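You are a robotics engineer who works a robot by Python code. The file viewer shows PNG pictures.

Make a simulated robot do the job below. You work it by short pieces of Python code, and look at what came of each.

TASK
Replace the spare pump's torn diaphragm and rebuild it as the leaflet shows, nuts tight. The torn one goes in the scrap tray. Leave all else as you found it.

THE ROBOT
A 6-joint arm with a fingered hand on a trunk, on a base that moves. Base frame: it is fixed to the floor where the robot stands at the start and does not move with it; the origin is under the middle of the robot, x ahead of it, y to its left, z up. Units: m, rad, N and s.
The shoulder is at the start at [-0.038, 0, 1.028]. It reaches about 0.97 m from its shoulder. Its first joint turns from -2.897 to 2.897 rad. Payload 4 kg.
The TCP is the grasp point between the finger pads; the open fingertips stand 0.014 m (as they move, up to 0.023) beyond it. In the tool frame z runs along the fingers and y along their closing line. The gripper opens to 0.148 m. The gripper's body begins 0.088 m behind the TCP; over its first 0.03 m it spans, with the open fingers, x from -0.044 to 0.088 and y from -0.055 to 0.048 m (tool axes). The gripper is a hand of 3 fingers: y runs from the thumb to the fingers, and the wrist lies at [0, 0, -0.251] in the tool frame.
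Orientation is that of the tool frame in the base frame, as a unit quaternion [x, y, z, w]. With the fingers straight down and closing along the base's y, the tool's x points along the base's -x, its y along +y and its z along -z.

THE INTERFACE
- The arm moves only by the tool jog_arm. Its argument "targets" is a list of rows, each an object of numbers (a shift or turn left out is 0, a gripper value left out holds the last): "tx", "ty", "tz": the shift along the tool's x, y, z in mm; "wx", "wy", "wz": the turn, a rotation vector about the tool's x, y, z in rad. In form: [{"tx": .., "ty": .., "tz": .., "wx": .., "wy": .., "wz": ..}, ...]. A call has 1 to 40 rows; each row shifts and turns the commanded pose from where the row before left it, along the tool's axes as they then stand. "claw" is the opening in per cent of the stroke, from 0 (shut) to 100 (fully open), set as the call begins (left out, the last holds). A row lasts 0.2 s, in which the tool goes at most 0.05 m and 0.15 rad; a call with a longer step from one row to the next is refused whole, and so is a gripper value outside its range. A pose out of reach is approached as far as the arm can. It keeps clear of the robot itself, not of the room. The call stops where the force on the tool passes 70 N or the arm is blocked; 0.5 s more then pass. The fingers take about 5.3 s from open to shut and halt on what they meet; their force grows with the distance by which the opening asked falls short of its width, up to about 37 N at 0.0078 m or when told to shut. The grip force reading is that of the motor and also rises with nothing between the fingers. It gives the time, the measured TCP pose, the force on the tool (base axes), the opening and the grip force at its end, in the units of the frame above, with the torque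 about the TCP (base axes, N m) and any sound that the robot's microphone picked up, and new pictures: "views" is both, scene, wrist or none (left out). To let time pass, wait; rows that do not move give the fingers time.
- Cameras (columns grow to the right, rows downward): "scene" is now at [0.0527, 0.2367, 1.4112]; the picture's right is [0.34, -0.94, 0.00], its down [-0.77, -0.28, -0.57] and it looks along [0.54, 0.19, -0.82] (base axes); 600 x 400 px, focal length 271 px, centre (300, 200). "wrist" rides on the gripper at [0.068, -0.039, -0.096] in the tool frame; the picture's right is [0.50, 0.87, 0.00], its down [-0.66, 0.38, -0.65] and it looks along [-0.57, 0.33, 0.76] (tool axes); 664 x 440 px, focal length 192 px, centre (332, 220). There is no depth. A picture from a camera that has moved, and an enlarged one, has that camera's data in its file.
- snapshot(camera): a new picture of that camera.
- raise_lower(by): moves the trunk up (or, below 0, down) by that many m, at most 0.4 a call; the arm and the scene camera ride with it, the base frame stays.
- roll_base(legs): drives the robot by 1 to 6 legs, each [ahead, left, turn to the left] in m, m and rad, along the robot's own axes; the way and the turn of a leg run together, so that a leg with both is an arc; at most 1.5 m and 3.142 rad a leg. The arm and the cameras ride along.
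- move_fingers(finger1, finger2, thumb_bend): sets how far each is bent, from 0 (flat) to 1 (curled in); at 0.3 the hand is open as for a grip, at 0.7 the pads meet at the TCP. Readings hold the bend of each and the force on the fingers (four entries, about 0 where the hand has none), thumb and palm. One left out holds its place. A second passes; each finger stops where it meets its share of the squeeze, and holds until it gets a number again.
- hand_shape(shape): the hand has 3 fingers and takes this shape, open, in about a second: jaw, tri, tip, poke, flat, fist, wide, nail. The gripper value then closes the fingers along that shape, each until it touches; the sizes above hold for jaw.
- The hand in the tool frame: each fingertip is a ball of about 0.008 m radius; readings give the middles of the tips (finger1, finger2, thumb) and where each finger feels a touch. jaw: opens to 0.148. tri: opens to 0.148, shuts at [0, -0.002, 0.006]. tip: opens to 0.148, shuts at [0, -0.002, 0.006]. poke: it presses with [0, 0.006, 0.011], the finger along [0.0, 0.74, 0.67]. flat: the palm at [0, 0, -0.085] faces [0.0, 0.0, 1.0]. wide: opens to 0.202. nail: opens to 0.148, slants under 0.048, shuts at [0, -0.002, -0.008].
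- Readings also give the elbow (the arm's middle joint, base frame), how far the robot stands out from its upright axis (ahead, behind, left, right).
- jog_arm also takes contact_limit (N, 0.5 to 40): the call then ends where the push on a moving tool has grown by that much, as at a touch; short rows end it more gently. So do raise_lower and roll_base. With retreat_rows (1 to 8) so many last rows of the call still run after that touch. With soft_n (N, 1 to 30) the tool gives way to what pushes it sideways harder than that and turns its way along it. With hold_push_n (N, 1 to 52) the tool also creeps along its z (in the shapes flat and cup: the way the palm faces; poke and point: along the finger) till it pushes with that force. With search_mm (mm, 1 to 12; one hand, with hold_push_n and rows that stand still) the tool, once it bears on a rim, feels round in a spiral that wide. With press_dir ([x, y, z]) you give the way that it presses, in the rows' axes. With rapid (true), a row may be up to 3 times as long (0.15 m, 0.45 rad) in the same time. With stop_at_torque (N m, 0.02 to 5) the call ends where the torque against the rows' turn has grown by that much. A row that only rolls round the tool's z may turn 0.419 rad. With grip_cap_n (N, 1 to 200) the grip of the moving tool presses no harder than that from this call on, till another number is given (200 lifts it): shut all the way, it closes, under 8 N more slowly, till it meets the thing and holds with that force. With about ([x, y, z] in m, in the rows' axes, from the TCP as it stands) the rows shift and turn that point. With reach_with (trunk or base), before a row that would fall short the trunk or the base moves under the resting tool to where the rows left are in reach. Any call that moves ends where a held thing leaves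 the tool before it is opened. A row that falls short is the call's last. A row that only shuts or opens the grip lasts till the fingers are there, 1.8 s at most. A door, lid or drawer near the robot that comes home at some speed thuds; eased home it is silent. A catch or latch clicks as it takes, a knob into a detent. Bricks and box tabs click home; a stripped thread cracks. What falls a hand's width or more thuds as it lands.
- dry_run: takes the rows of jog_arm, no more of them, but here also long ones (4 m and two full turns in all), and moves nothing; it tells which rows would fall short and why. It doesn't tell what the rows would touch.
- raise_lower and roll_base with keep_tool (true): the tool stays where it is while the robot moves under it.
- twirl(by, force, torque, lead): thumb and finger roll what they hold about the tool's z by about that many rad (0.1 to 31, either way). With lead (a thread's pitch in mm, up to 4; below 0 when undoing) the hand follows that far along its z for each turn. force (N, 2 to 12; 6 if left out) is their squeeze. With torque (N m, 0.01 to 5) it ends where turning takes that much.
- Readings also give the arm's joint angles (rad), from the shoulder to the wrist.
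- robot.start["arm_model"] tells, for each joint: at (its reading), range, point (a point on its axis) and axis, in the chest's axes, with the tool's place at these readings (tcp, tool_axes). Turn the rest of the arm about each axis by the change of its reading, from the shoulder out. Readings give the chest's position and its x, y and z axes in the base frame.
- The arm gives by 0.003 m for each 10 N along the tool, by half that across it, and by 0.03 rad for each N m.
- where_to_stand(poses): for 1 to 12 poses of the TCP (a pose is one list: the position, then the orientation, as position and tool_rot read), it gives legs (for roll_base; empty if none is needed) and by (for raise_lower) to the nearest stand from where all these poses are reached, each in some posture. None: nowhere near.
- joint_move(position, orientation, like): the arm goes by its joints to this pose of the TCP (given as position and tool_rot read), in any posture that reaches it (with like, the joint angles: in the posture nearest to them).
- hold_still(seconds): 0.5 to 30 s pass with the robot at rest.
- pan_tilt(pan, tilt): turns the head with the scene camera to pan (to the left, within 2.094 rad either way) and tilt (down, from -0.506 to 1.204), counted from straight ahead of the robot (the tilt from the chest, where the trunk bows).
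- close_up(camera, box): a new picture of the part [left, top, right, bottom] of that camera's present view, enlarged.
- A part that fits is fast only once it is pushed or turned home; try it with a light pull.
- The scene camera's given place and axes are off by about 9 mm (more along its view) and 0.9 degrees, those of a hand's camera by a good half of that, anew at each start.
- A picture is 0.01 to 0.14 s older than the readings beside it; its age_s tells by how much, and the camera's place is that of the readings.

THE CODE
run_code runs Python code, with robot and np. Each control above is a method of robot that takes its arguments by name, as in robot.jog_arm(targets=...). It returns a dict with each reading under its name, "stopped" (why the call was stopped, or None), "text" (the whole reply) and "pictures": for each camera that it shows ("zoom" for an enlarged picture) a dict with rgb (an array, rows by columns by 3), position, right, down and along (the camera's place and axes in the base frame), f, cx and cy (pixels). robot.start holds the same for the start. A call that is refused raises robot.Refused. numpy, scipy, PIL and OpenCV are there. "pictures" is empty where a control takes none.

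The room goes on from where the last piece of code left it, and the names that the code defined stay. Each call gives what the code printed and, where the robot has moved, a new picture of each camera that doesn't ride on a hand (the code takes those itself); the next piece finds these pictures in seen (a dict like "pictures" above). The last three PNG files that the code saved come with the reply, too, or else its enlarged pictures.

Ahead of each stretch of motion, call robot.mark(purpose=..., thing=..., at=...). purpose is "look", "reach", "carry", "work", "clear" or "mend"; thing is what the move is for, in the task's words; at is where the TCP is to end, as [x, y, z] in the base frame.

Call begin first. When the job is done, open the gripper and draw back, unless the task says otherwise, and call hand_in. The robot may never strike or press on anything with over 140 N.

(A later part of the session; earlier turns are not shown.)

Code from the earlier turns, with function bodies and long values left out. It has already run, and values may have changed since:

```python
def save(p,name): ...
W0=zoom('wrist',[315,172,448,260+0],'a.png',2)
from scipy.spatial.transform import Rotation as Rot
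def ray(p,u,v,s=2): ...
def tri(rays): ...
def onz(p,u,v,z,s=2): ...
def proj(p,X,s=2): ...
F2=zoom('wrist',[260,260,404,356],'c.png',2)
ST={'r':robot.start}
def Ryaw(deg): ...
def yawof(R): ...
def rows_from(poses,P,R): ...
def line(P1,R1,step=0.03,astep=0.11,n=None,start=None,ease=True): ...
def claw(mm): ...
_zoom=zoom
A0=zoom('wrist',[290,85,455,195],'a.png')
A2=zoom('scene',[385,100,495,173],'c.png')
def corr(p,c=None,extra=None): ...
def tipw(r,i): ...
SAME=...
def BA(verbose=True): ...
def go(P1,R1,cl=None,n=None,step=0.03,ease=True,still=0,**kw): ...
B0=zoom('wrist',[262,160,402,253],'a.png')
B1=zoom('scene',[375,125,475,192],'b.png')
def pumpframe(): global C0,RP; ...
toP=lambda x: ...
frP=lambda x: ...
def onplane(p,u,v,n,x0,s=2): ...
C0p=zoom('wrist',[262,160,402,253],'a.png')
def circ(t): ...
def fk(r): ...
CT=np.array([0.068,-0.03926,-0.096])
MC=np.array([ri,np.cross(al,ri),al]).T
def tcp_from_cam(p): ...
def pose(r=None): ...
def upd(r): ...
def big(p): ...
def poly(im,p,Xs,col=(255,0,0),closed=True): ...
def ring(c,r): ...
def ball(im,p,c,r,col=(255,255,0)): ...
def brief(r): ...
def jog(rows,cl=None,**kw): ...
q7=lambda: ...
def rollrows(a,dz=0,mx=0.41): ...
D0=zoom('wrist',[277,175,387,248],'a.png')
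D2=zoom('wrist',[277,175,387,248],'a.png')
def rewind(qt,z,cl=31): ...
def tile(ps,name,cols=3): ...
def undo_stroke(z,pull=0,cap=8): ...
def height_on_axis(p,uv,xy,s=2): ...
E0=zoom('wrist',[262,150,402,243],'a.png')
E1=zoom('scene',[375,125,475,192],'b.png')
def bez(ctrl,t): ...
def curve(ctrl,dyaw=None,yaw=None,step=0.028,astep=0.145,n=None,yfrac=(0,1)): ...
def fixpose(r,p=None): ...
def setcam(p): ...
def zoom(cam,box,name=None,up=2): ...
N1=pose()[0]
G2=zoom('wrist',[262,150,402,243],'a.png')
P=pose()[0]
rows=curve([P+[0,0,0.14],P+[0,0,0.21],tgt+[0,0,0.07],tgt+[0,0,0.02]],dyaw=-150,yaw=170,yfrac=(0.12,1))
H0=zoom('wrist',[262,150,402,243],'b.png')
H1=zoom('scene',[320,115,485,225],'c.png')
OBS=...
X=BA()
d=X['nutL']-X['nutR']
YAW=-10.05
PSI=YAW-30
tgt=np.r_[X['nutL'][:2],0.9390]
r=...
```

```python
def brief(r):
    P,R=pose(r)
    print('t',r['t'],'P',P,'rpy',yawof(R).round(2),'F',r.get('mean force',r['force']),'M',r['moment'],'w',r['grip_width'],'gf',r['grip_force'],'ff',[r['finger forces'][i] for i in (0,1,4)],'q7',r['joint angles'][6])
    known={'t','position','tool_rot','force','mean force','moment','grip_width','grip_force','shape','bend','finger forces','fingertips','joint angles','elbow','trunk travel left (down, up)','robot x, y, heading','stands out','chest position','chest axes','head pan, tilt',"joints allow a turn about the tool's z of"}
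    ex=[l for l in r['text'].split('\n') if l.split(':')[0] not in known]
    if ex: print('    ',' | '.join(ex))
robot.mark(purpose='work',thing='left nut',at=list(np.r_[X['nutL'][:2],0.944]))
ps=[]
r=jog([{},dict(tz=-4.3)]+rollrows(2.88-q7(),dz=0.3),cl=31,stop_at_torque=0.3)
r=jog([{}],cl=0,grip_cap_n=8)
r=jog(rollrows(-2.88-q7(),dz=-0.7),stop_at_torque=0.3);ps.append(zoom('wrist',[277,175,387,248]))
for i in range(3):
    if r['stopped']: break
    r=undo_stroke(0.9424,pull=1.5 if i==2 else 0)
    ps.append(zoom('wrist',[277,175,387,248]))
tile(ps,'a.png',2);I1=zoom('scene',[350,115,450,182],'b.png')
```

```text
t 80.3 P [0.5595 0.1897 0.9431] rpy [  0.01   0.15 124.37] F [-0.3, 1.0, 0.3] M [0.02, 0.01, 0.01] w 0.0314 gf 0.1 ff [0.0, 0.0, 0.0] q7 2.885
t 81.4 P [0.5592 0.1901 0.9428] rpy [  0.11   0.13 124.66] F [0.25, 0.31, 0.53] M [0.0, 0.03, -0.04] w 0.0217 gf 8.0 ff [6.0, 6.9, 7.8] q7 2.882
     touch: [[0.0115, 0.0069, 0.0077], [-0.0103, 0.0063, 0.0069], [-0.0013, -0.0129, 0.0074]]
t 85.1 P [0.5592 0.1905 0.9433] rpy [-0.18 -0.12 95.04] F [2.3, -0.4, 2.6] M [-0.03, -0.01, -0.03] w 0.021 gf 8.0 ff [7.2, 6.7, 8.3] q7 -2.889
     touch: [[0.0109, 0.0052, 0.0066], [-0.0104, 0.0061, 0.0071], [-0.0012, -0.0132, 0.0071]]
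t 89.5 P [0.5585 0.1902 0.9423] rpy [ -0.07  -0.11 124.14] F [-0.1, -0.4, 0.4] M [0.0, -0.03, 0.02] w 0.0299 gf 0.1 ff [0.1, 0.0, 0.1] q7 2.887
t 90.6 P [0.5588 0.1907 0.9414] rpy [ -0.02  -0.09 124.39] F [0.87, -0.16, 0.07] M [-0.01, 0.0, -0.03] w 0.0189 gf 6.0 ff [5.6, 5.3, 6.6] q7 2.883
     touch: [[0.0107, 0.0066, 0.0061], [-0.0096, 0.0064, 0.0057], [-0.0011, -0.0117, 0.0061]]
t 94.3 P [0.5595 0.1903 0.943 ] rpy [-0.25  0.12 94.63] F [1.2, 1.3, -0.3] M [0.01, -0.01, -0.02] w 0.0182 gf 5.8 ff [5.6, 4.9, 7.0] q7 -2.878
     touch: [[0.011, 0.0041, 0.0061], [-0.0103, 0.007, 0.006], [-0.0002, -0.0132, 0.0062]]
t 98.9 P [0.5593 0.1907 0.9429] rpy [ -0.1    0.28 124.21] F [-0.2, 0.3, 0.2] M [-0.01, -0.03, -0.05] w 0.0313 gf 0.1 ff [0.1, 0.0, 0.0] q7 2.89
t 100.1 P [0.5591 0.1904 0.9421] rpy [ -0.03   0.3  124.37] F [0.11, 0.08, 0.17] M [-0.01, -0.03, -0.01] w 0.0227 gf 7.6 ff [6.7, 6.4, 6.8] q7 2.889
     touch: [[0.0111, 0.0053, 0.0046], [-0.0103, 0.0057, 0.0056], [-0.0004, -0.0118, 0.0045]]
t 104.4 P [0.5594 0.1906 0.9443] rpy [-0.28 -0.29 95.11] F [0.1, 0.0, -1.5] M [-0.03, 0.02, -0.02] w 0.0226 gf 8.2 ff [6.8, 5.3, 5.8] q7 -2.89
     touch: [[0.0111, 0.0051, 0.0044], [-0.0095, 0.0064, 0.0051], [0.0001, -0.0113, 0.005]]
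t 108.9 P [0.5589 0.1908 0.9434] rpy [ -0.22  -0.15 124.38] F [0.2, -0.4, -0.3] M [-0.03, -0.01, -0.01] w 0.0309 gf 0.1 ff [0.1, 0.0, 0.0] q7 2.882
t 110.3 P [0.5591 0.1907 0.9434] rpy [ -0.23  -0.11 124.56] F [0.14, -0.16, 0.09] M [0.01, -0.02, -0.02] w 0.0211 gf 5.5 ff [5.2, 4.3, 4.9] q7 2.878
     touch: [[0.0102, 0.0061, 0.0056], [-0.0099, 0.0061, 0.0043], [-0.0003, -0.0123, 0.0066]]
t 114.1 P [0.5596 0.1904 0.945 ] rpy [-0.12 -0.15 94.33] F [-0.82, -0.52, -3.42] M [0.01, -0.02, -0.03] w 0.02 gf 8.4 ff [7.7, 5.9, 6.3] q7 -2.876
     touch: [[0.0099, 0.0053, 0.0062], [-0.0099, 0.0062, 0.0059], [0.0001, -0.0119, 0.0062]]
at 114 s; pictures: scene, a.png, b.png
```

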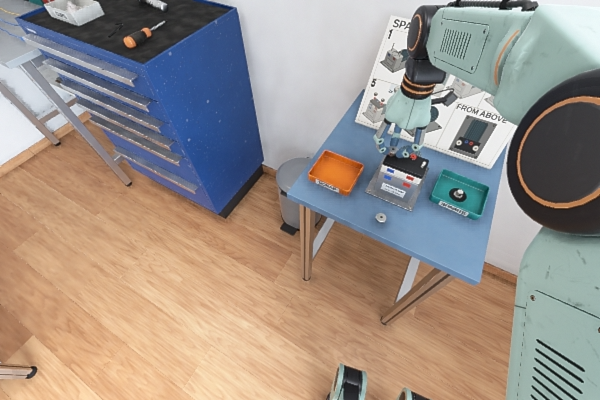

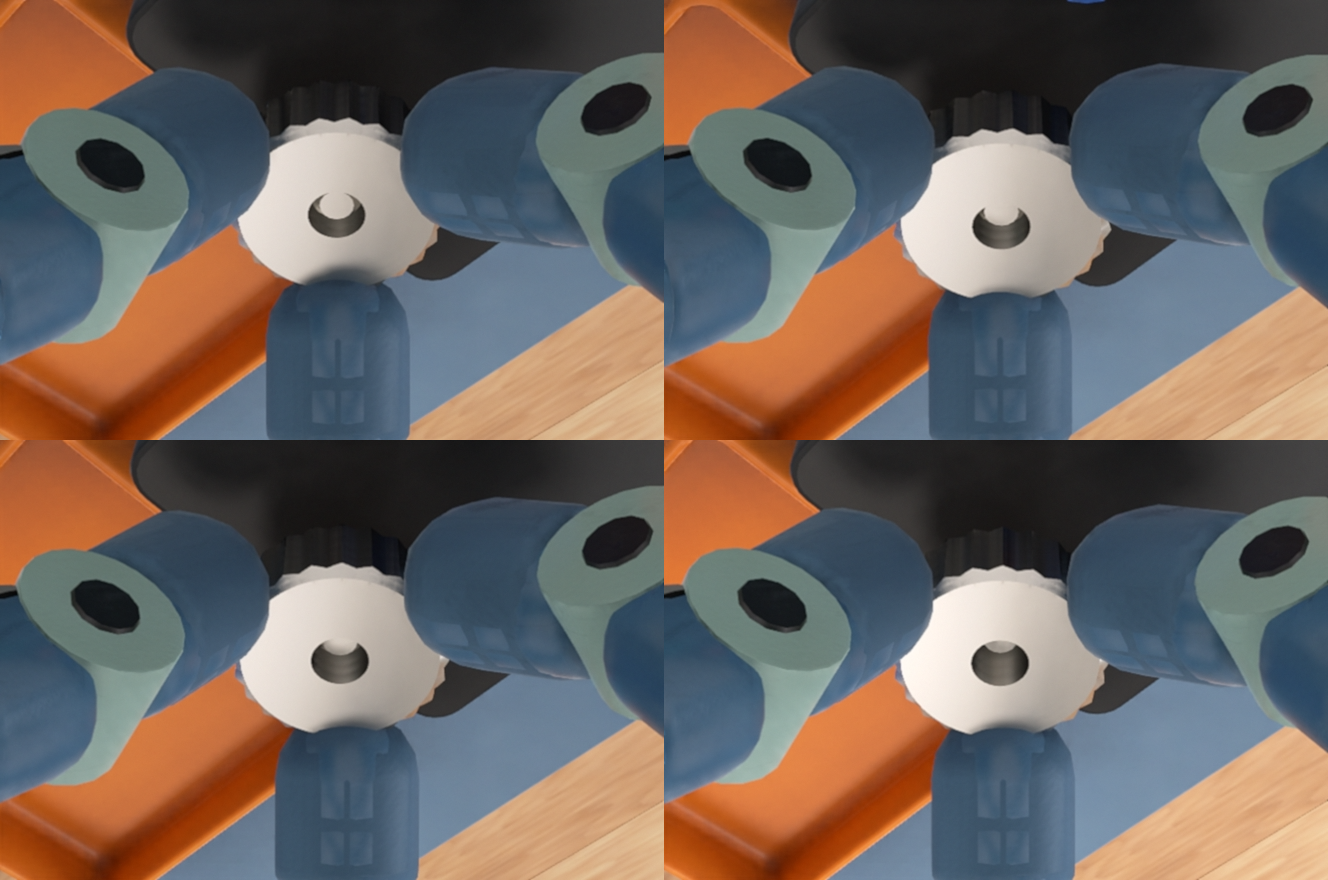

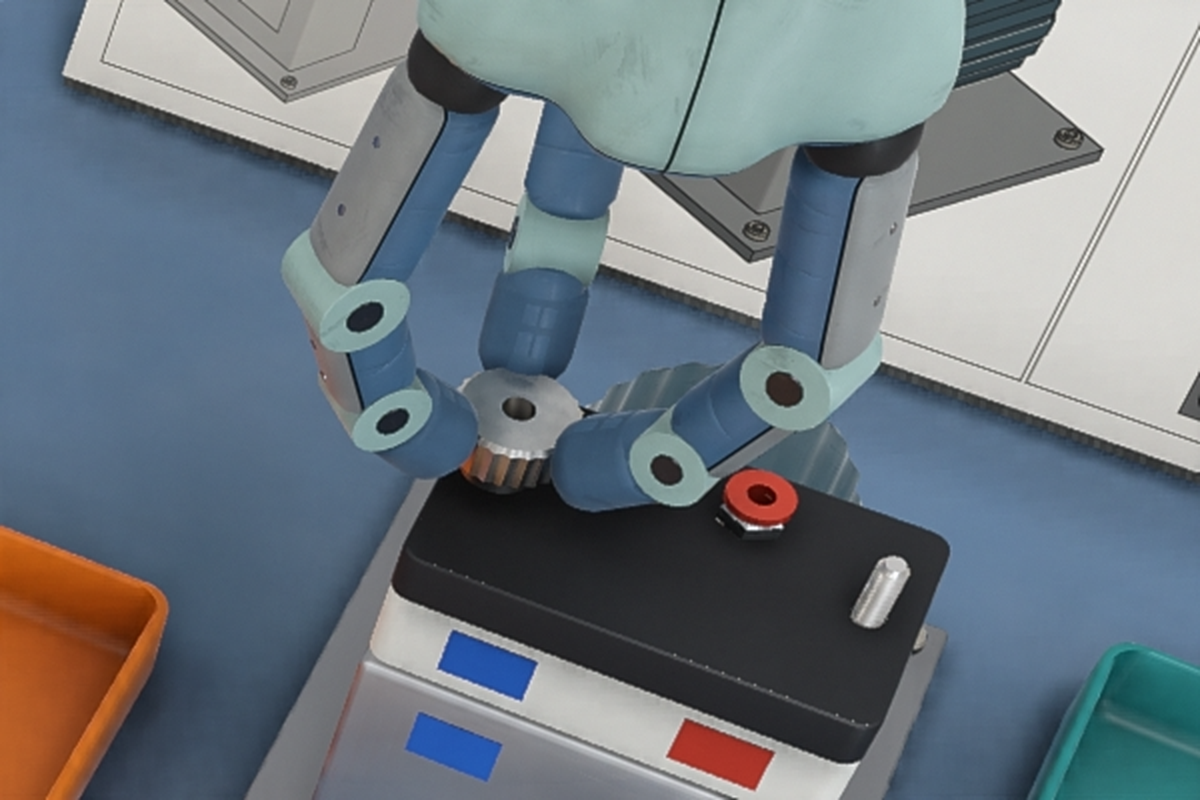

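```python
r=rewind(2.6,0.9424)
r=jog([{}],cl=0,grip_cap_n=8)
rows=rollrows(-2.6-q7(),dz=-0.9);rows[-1]['tz']-=0.8;rows[-2]['tz']-=0.8
r=jog(rows+[{},{},{}],stop_at_torque=0.3)
if r['mean force'][2]>-1.0:
    robot.mark(purpose='carry',thing='left nut',at=list(pose()[0]+[0,0,0.026]))
    r=jog([dict(tz=-2),dict(tz=-4),dict(tz=-5),dict(tz=-5),dict(tz=-5),dict(tz=-5)],contact_limit=4)
J0=zoom('wrist',[262,150,402,243],'a.png')
J1=zoom('scene',[350,115,450,182],'b.png')
```

```text
t 118.9 P [0.5585 0.1902 0.9438] rpy [ -0.26  -0.07 140.6 ] F [0.2, -1.0, -0.3] M [0.0, -0.02, -0.02] w 0.03 gf 0.1 ff [0.0, 0.0, 0.0] q7 2.599
t 119.9 P [0.5586 0.1902 0.9437] rpy [ -0.26  -0.07 140.62] F [-0.02, 0.1, 0.18] M [-0.01, 0.0, 0.05] w 0.0205 gf 6.1 ff [4.9, 3.8, 4.9] q7 2.599
     touch: [[0.0104, 0.006, 0.0059], [-0.0112, 0.0051, 0.0065], [0.002, -0.0132, 0.0063]]
t 123.4 P [0.5596 0.1907 0.9453] rpy [-0.19 -0.36 78.41] F [-0.4, -0.08, -0.21] M [-0.01, 0.01, -0.03] w 0.0209 gf 8.4 ff [8.0, 6.5, 7.7] q7 -2.599
     touch: [[0.011, 0.0067, 0.0062], [-0.0101, 0.0059, 0.0051], [0.001, -0.0119, 0.0056]]
t 125.1 P [0.5588 0.1904 0.9717] rpy [-0.24 -0.4  78.31] F [-0.6, 0.3, 0.5] M [-0.03, 0.0, 0.0] w 0.0209 gf 8.5 ff [7.5, 6.6, 8.1] q7 -2.599
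     touch: [[0.0098, 0.0069, 0.0057], [-0.0104, 0.0047, 0.0052], [0.0007, -0.0122, 0.0062]]
at 125 s; pictures: scene, a.png, b.png
```

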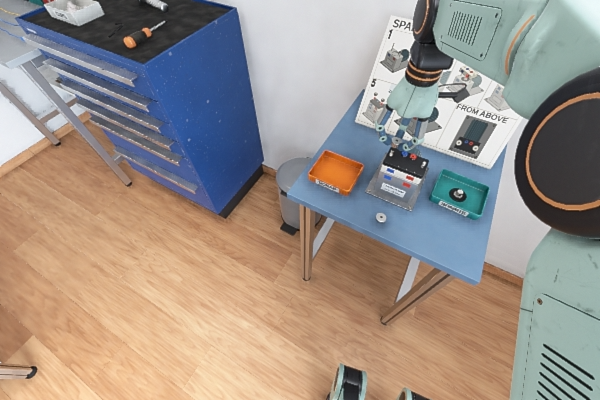

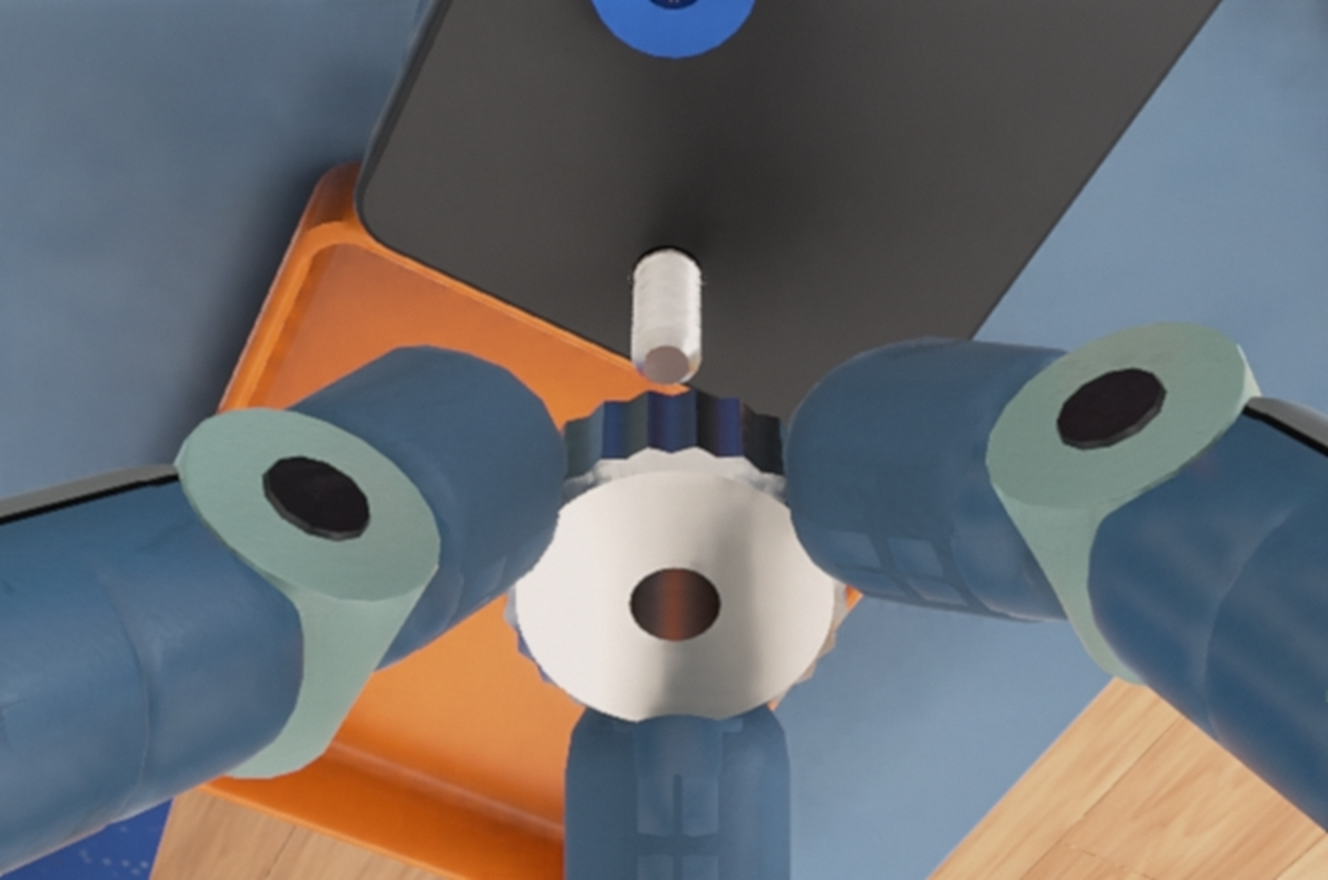

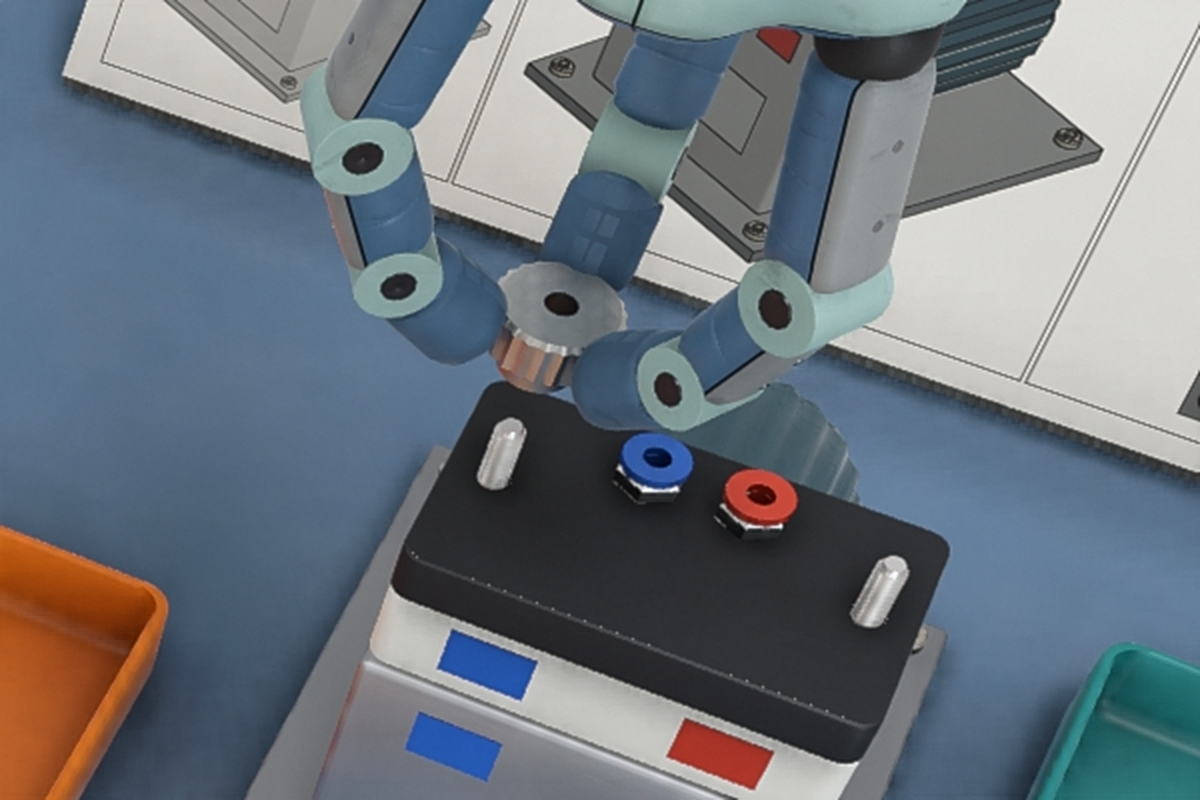

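```python
OBS+=[('studL',J0,(666,364),1.5),('studL',J1,(512,426),1.5),('studL',H0,(665,444),1.5),('studL',E0,(244,832),1.5),('studR',J1,(896,564),1.5)]
N2=frP([-0.112,0.054,0.8203])
robot.mark(purpose='carry',thing='left nut',at=list(N2))
rows=curve([frP([-0.112,0.054,0.99]),frP([-0.112,0.054,0.93]),frP([-0.112,0.054,0.826])],yaw=PSI,yfrac=(0,0.85))
print(len(rows),robot.dry_run(targets=rows)['text'])
r=jog(rows)
r=jog([dict(tz=1.5)]*2+[dict(tz=0.8)]*8,contact_limit=1.5)
N2=pose()[0]
if r['stopped'] and N2[2]<0.8225:
    robot.mark(purpose='clear',thing='left nut',at=list(N2+[0,0,0.03]))
    r=jog([{}],cl=35)
    G3=zoom('wrist',[262,150,402,243],'a.png')
    r=jog([dict(tz=-6),dict(tz=-12),dict(tz=-16)])
    tgt=frP([-0.0115,0,0.9225])
    robot.mark(purpose='reach',thing='pump cover',at=list(tgt))
    P=pose()[0]
    rows=curve([P+[0,0,0.11],P+[0,0,0.16],tgt+[0,0,0.085],tgt+[0,0,0.035]])
    r=jog(rows,cl=98)
    K0=zoom('wrist',[212,110,452,269],'b.png')
    K1=zoom('scene',[320,120,485,230],'c.png')
```

```text
19 every row is in reach
fingertips at the last pose, as now bent (base frame): [[0.445, 0.241, 0.819], [0.469, 0.221, 0.82], [0.44, 0.21, 0.819]]
t 129.3 P [0.4508 0.2248 0.8257] rpy [ -0.08   0.11 -39.57] F [-0.2, 0.6, -0.4] M [0.0, -0.03, 0.01] w 0.0202 gf 8.0 ff [7.7, 6.4, 7.6] q7 -0.367
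     touch: [[0.0105, 0.0067, 0.0063], [-0.0113, 0.0059, 0.0063], [0.0011, -0.0114, 0.0067]]
t 131.3 P [0.4512 0.2248 0.8205] rpy [ -0.05   0.06 -39.51] F [0.6, -0.1, 0.3] M [0.0, 0.0, 0.0] w 0.0202 gf 7.8 ff [7.9, 6.4, 7.7] q7 -0.367
     touch: [[0.0093, 0.0071, 0.0066], [-0.0112, 0.0055, 0.006], [0.0004, -0.0123, 0.0063]] | stopped in row 7: the force on the tool changed by as much as was asked; the commanded pose now lies on the row's line, as far along as the tool got
t 132.2 P [0.4512 0.2248 0.8203] rpy [ -0.08   0.07 -39.51] F [0.23, 0.0, 0.27] M [-0.03, 0.01, 0.01] w 0.0345 gf 0.0 ff [0.0, 0.1, 0.0] q7 -0.367
t 133.2 P [0.4507 0.2252 0.854 ] rpy [  0.02   0.1  -39.54] F [-0.6, 0.2, -0.3] M [0.0, 0.0, 0.0] w 0.0345 gf 0.1 ff [0.0, 0.0, 0.1] q7 -0.37
t 136.1 P [0.5428 0.1548 0.9586] rpy [ -0.27  -0.33 -40.03] F [-0.2, 1.3, 0.9] M [0.05, -0.02, 0.0] w 0.0972 gf 0.1 ff [0.0, 0.1, 0.0] q7 -0.574
at 136 s; pictures: scene, a.png, b.png, c.png
```

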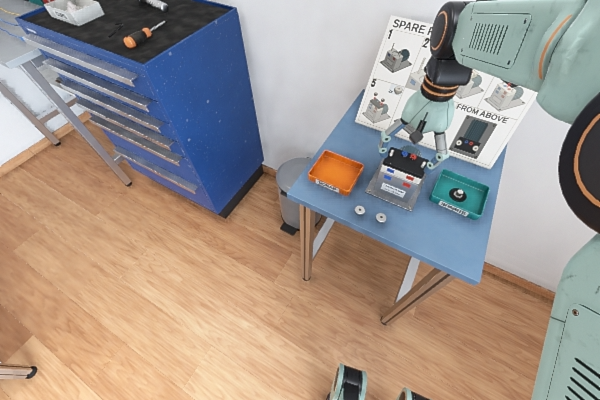

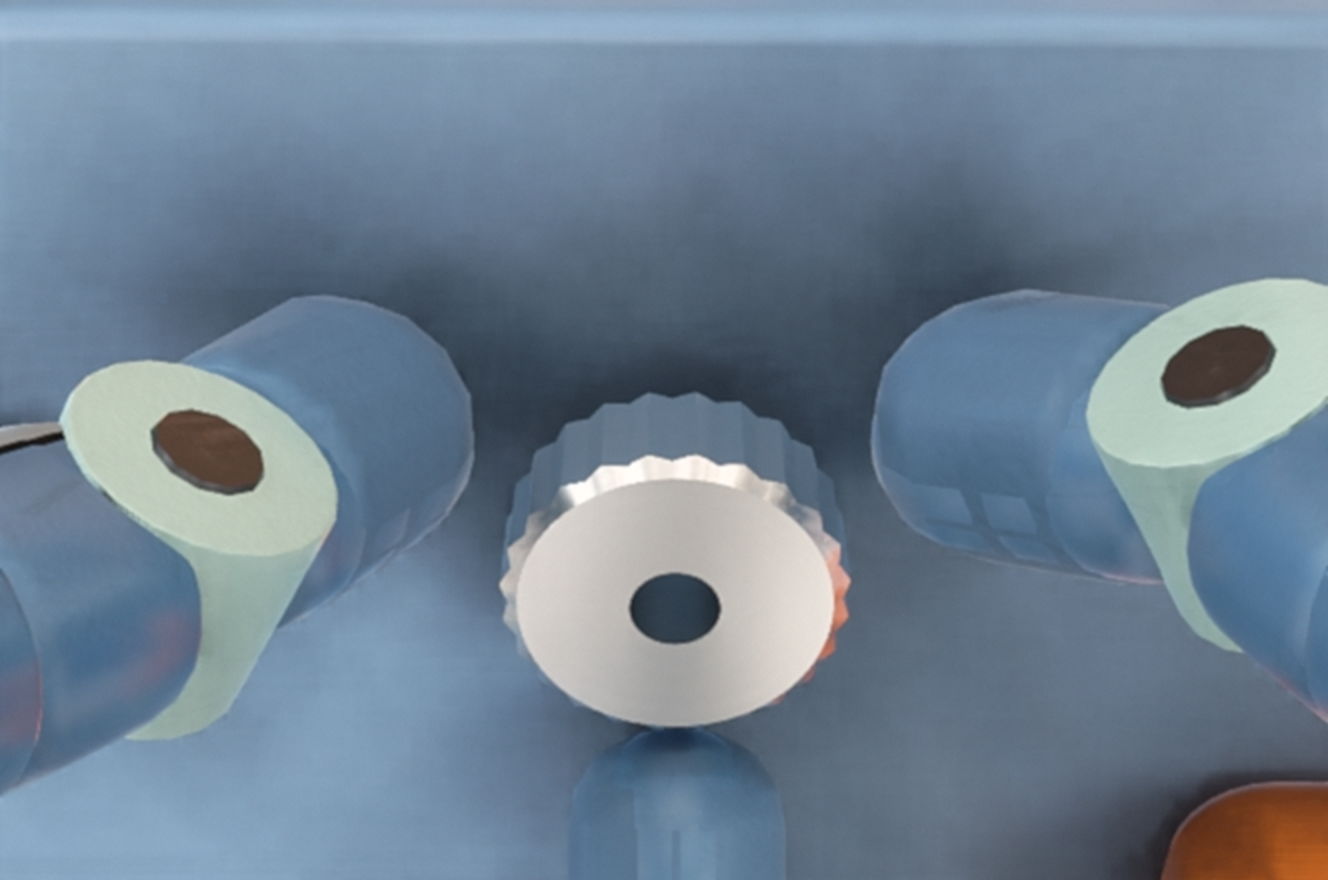

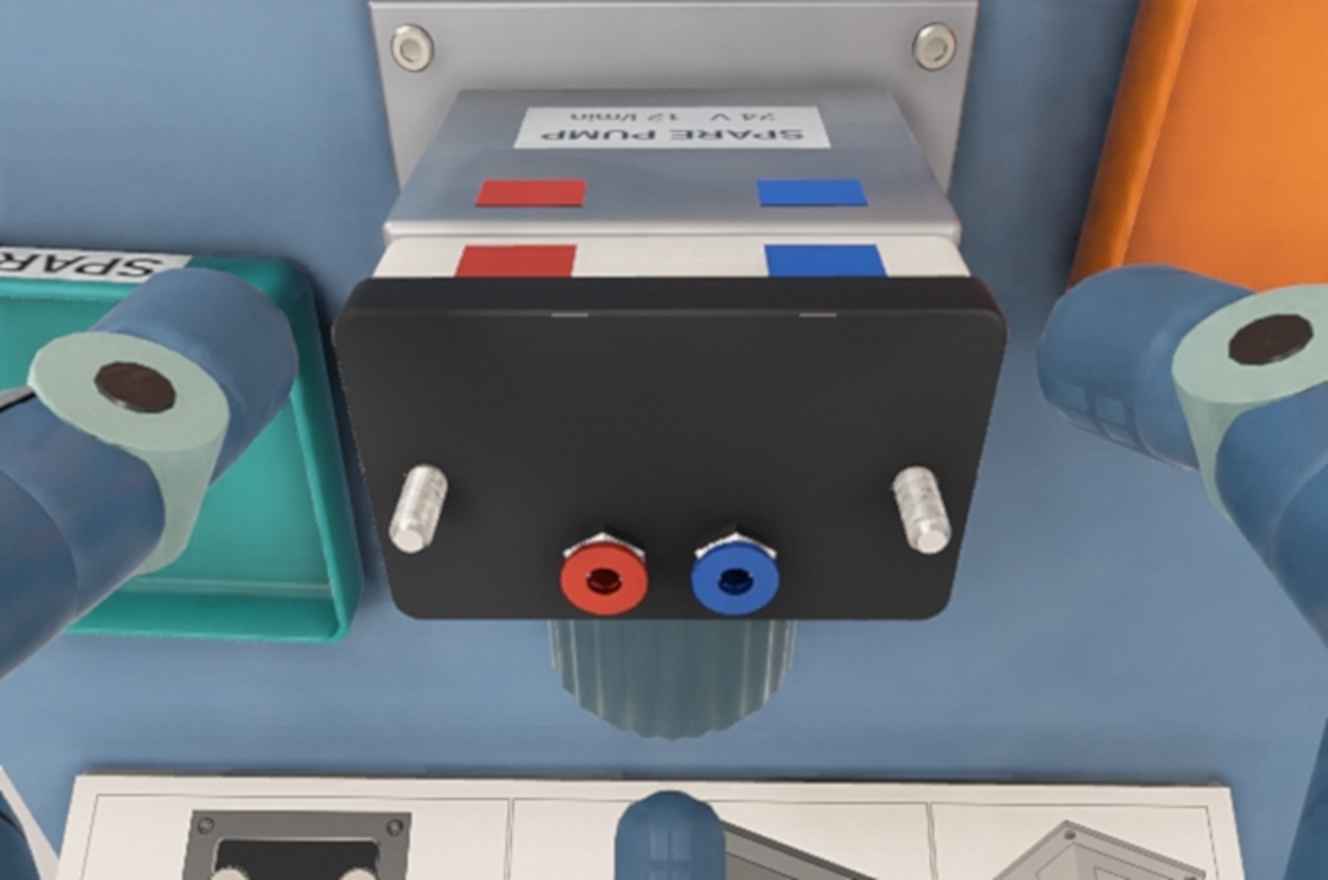

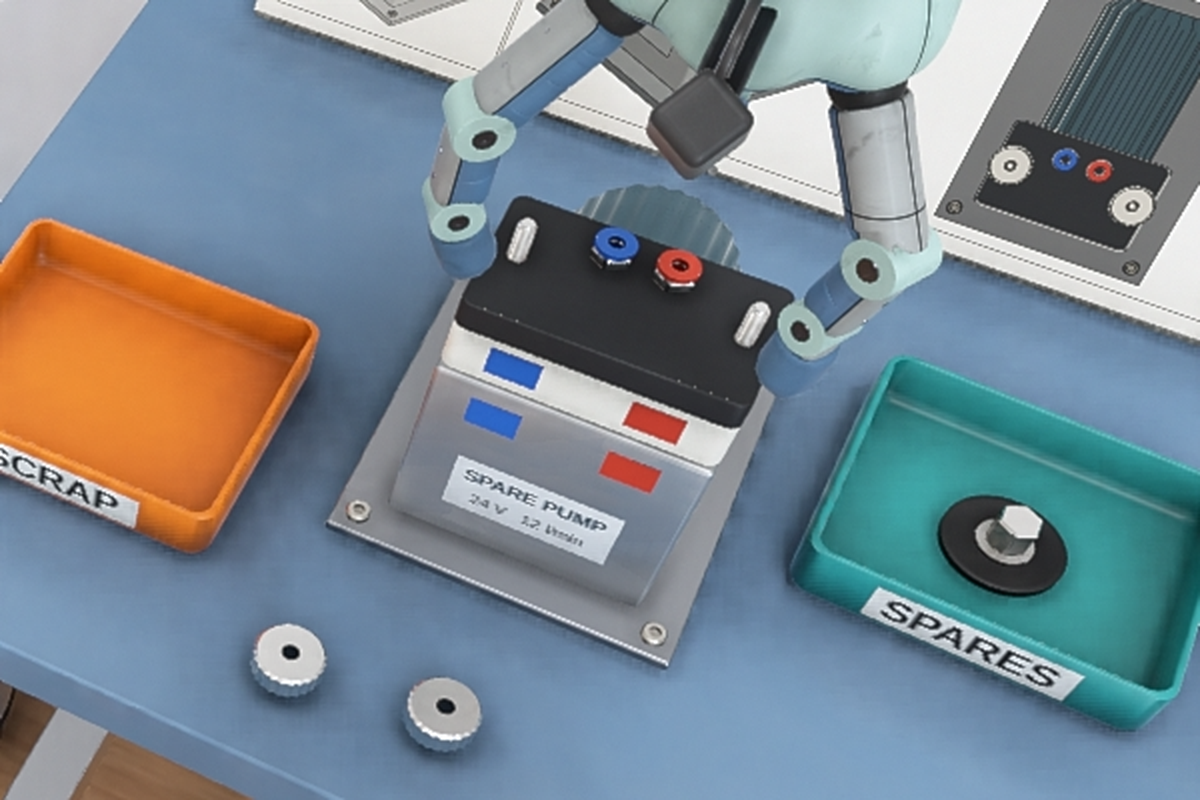

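```python
OBS+=[('studL',K0,(930,540),1.5),('studR',K0,(410,539),1.5),('red',K0,(604,580),1.5),('blue',K0,(735,580),1.5),('scrFR',K0,(410,49),1.5),('scrFL',K0,(936,47),1.5),
('redlow_tr',K0,(475,207),1.5),('redlow_br',K0,(484,180),1.5),('redlow_tl',K0,(583,207),1.5),('bluelow_tl',K0,(868,206),1.5),('bluelow_br',K0,(757,180),1.5),
('n2',G3,(675,608),1.5),('n2',K1,(290,652),1.5)]
X=BA(False);pumpframe();print({k:toP(X[k]) for k in ('studL','studR','n1','n2')},C0)
print([toP(onz(corr(K0),*uv,0.920)) for uv in [(670,316),(480,619),(360,450),(980,450)]])
tgt=frP([-0.0110,0,0.9222])
r=jog(line(tgt,Ryaw(PSI),n=8),contact_limit=3)
if not r['stopped']:
    L0=zoom('wrist',[212,125,452,284],'a.png')
    r=jog([{},{}],cl=0,grip_cap_n=8);print(r['fingertips'])
    L1=zoom('wrist',[212,125,452,284],'b.png')
    L2=zoom('scene',[350,130,460,203],'c.png')
```

```text
{'studL': array([0.    , 0.038 , 0.9351]), 'studR': array([-0.0001, -0.038 ,  0.9352]), 'n1': array([-0.1073, -0.0018,  0.8171]), 'n2': array([-0.115 ,  0.0528,  0.8203])} [0.5529 0.1531 0.    ]
[array([-0.0282, -0.0003,  0.92  ]), array([ 0.0281, -0.0335,  0.92  ]), array([-0.0064, -0.0479,  0.92  ]), array([-0.0065,  0.0469,  0.92  ])]
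t 138.1 P [0.5422 0.1554 0.9214] rpy [  0.01   0.16 -40.01] F [0.0, 0.6, -0.3] M [0.01, 0.01, 0.01] w 0.0972 gf 0.0 ff [0.1, 0.1, 0.0] q7 -0.578
t 140.3 P [0.5409 0.1557 0.9217] rpy [  0.04   0.13 -40.17] F [-1.61, -0.44, 0.08] M [0.0, 0.04, -0.1] w 0.0725 gf 8.8 ff [4.1, 8.5, 7.4] q7 -0.574
     touch: [[0.0319, 0.0221, 0.0047], [-0.0365, 0.0213, 0.0069], [-0.0057, -0.0404, 0.0064]]
[[0.0366, 0.0195, 0.0045], [-0.0412, 0.0231, 0.006], [0.0001, -0.0437, 0.0063]]
at 140 s; pictures: scene, a.png, b.png, c.png
```

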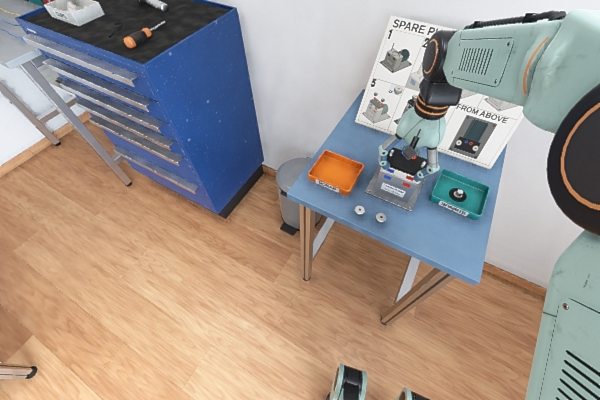

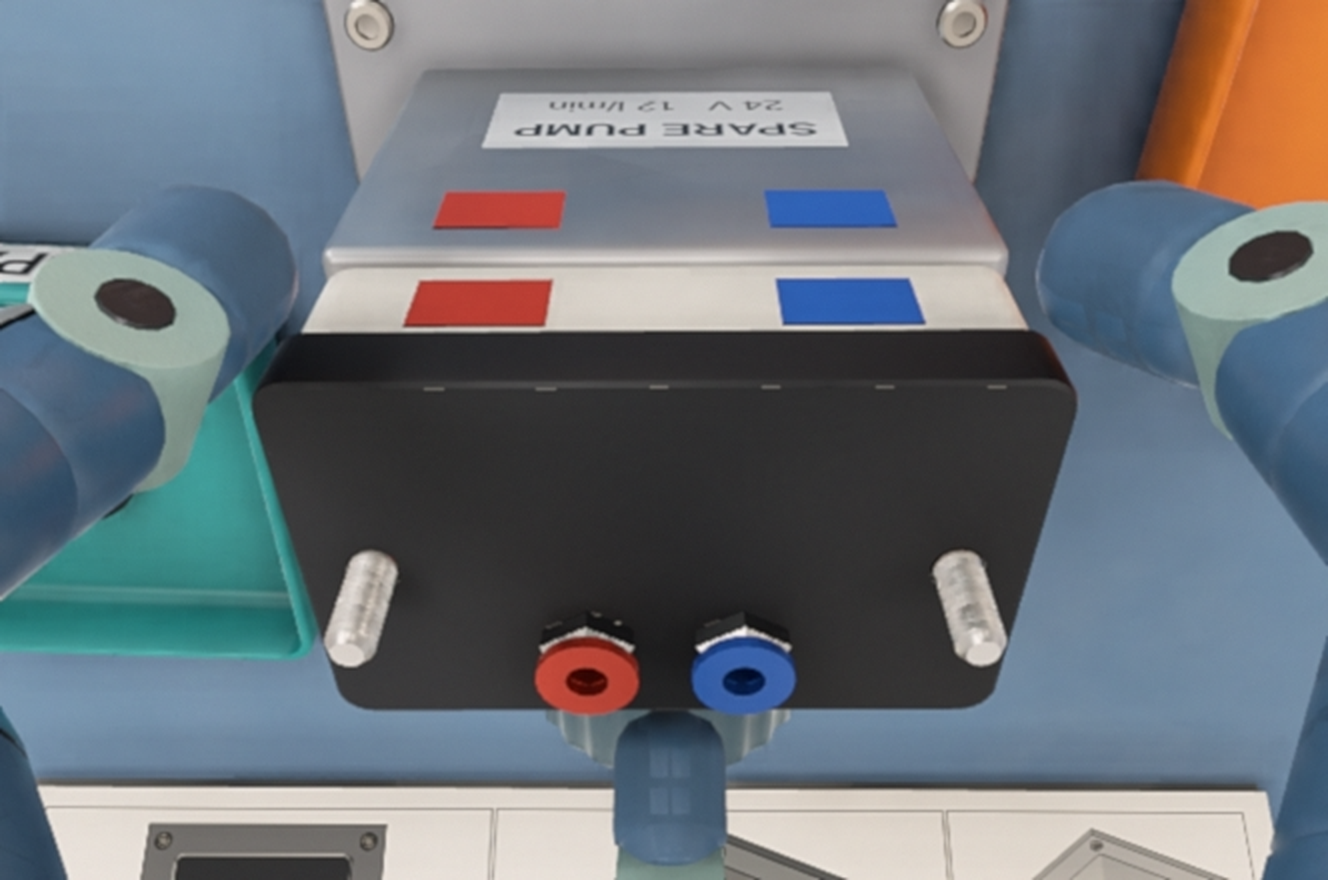

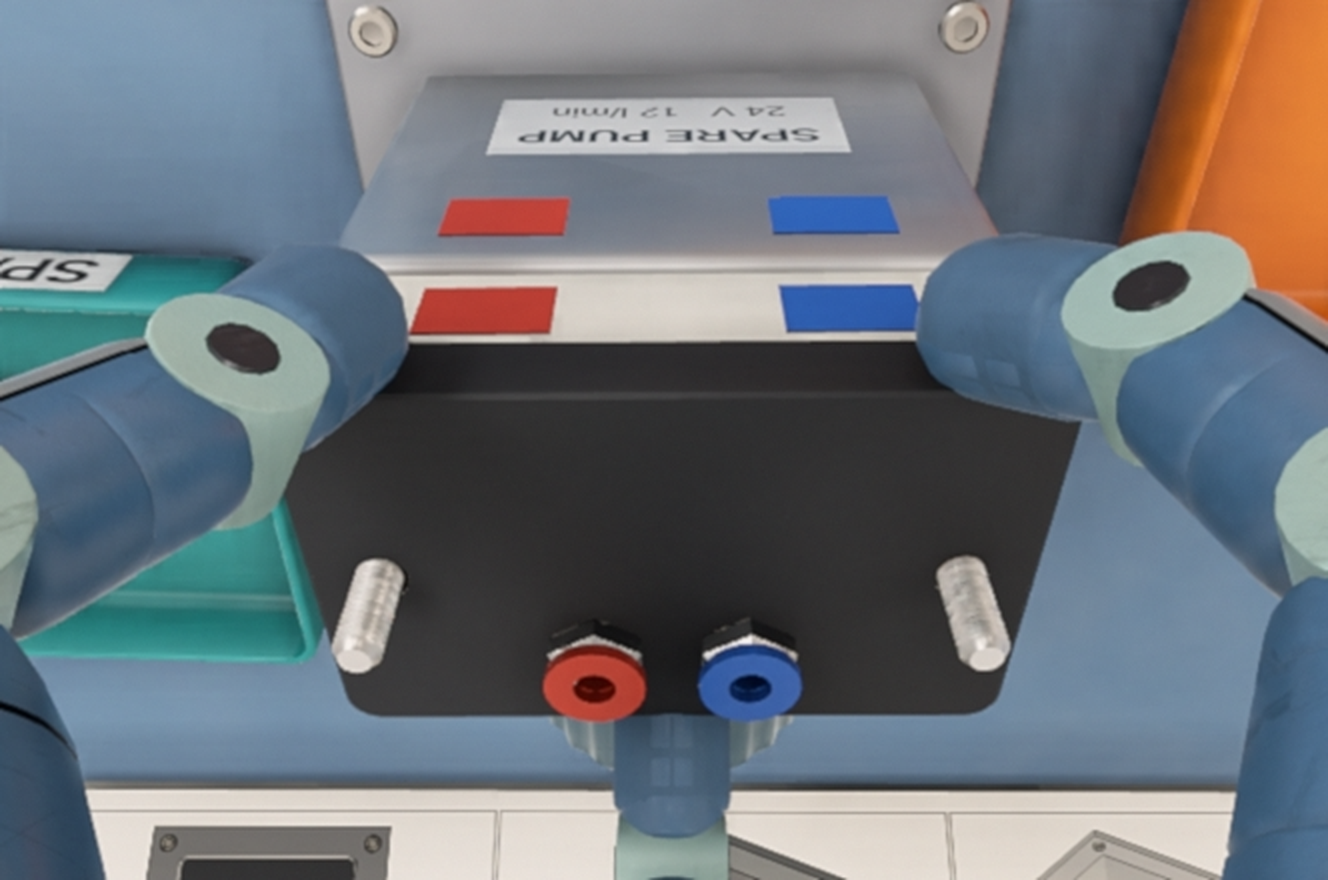

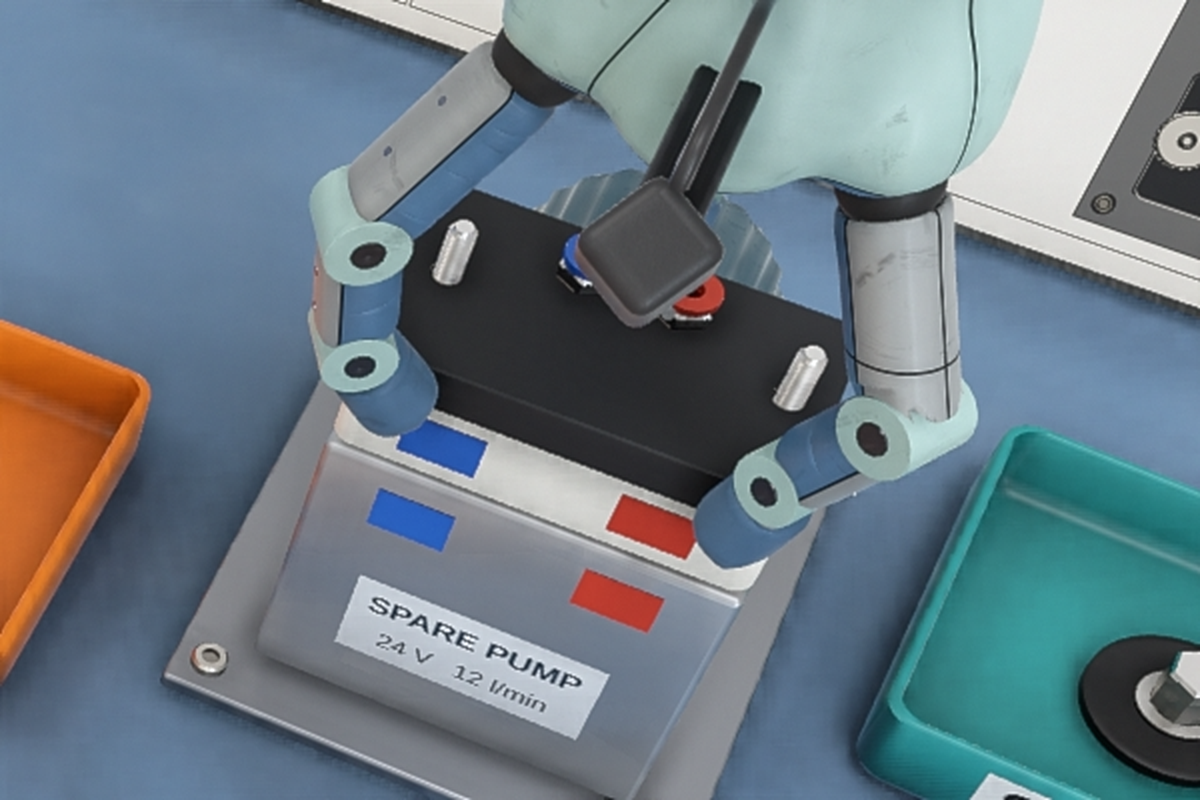

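```python
SAME.append(('n1','n2'))
CV=frP([-0.082-0.0115,-0.188,0.8155])
robot.mark(purpose='carry',thing='pump cover',at=list(CV))
P,R=pose()
r=jog(line(P+[0.0003,0,0.032],R,n=8),contact_limit=8);print(r['fingertips'])
M0=zoom('wrist',[212,125,452,284],'a.png')
M1=zoom('scene',[350,120,460,193],'b.png')
```

```text
t 142.3 P [0.5416 0.1561 0.954 ] rpy [  0.1    0.14 -40.11] F [0.0, 0.7, -0.4] M [0.01, -0.02, -0.01] w 0.0706 gf 7.7 ff [3.7, 9.2, 5.4] q7 -0.578
     touch: [[0.0304, 0.0204, 0.005], [-0.0371, 0.0225, 0.0056], [-0.0047, -0.0378, 0.0052]]
[[0.0349, 0.0182, 0.0042], [-0.0419, 0.0236, 0.0064], [0.0007, -0.0409, 0.0051]]
at 142 s; pictures: scene, a.png, b.png
```

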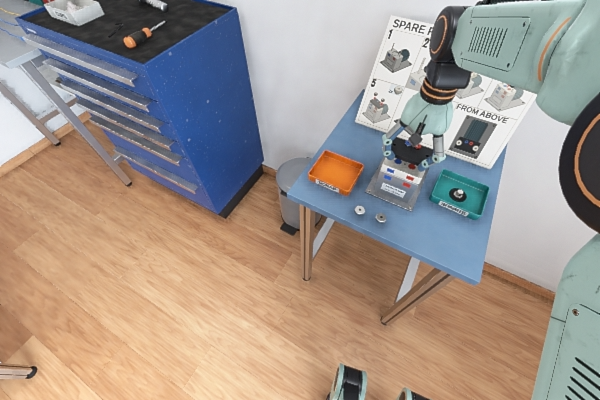

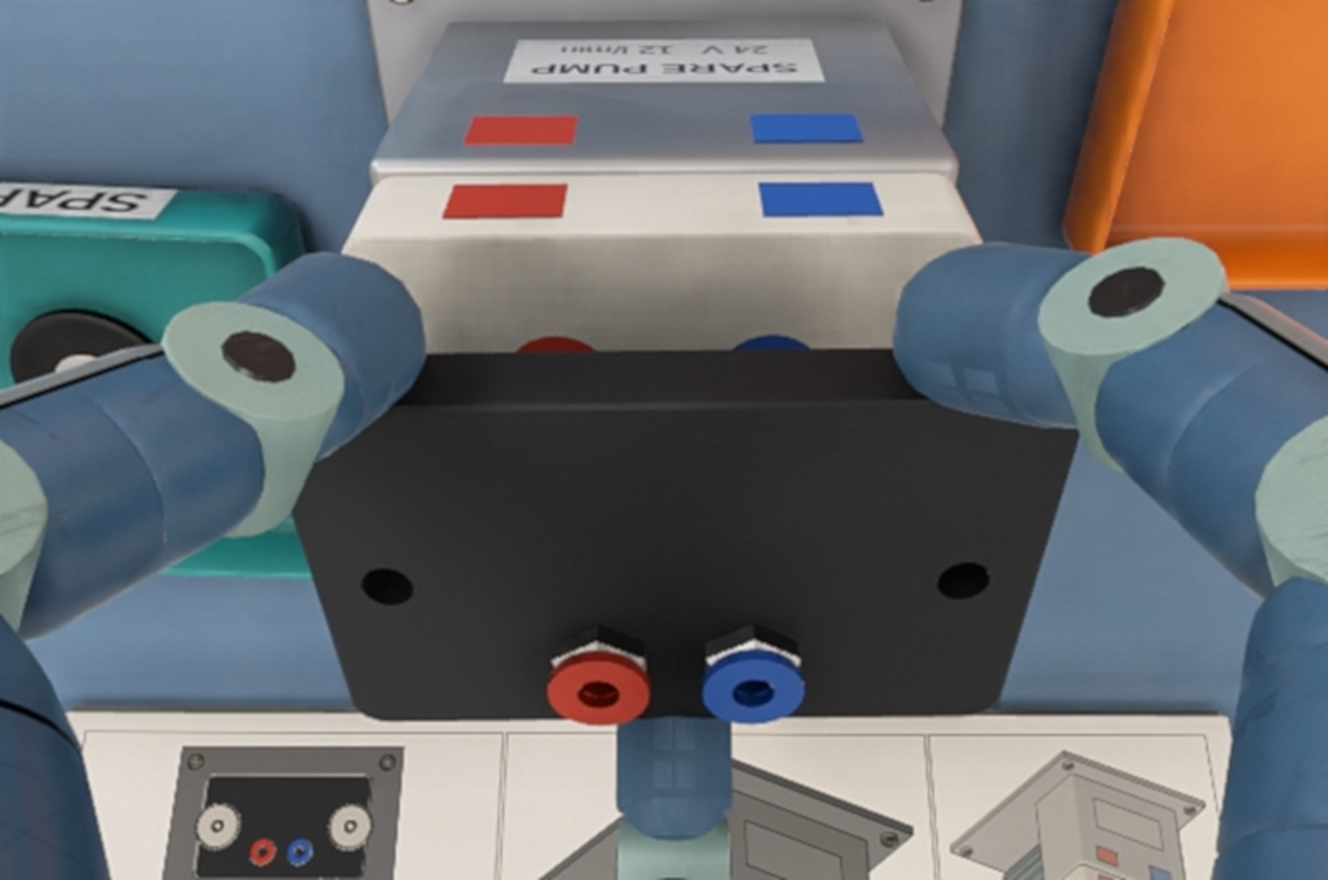

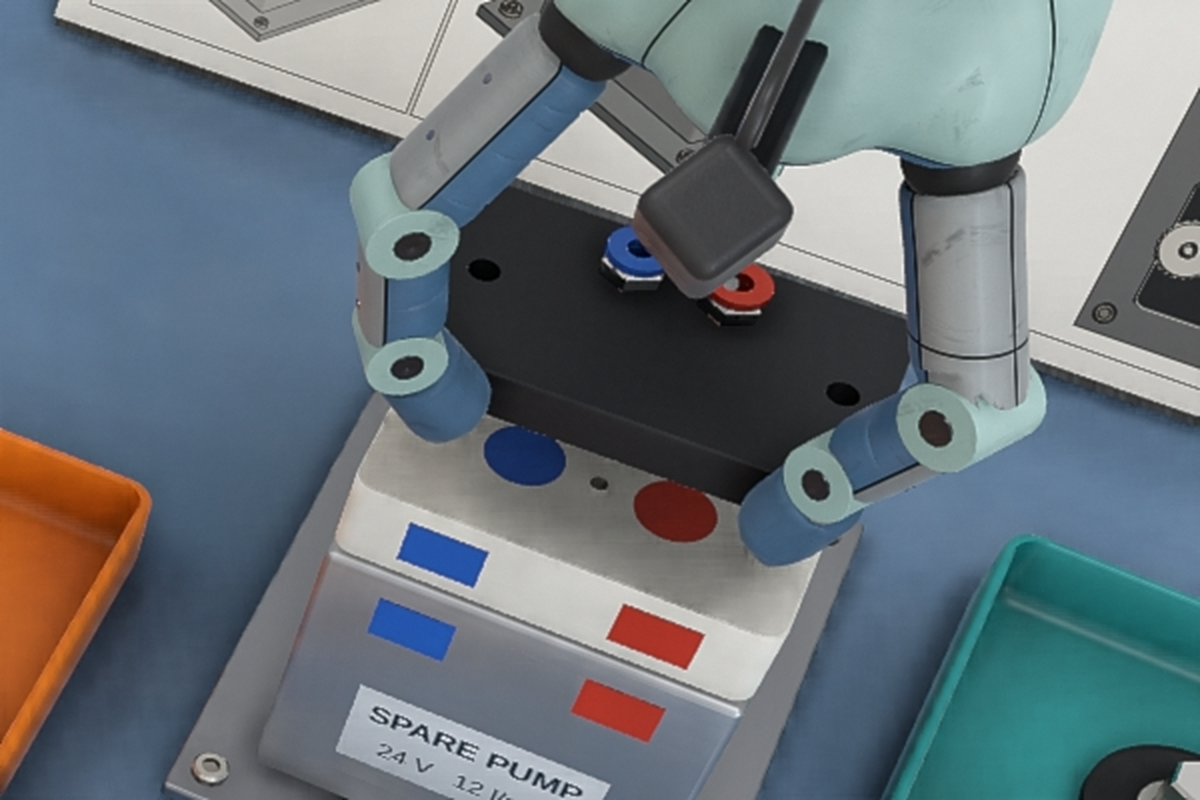

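```python
P,R=pose()
rows=curve([P+[0,0,0.015]+RP@[-0.02,-0.05,0],np.r_[CV[:2],0.99],np.r_[CV[:2],0.92],np.r_[CV[:2],0.8215]],yaw=PSI)
print(len(rows),robot.dry_run(targets=rows)['text'])
r=jog(rows)
r=jog([dict(tz=1.5)]*2+[dict(tz=0.8)]*9,contact_limit=2);print(r['fingertips'])
O0=zoom('wrist',[212,125,452,284],'a.png')
O1=zoom('scene',[400,200,510,273],'b.png')
```

```text
15 every row is in reach
fingertips at the last pose, as now bent (base frame): [[0.414, 0.018, 0.816], [0.476, -0.027, 0.815], [0.403, -0.05, 0.816]]
t 145.8 P [ 0.4291 -0.0165  0.8225] rpy [  0.07   0.12 -40.04] F [-0.1, 0.2, -2.0] M [-0.03, 0.03, -0.03] w 0.0691 gf 8.0 ff [4.9, 9.6, 4.9] q7 -0.925
     touch: [[0.0293, 0.0215, 0.0045], [-0.0383, 0.0226, 0.0058], [-0.0053, -0.0367, 0.0049]]
t 147.8 P [ 0.4292 -0.0171  0.8165] rpy [  0.12  -0.01 -40.11] F [0.3, -0.1, 0.1] M [0.0, -0.01, -0.03] w 0.0685 gf 8.1 ff [5.6, 11.1, 4.4] q7 -0.925
     touch: [[0.0287, 0.0217, 0.0039], [-0.039, 0.0233, 0.0071], [-0.0055, -0.0344, 0.0051]] | stopped in row 7: the force on the tool changed by as much as was asked; the commanded pose now lies on the row's line, as far along as the tool got
[[0.0341, 0.0196, 0.0049], [-0.044, 0.0262, 0.006], [0.0005, -0.0378, 0.0052]]
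at 148 s; pictures: scene, a.png, b.png
```

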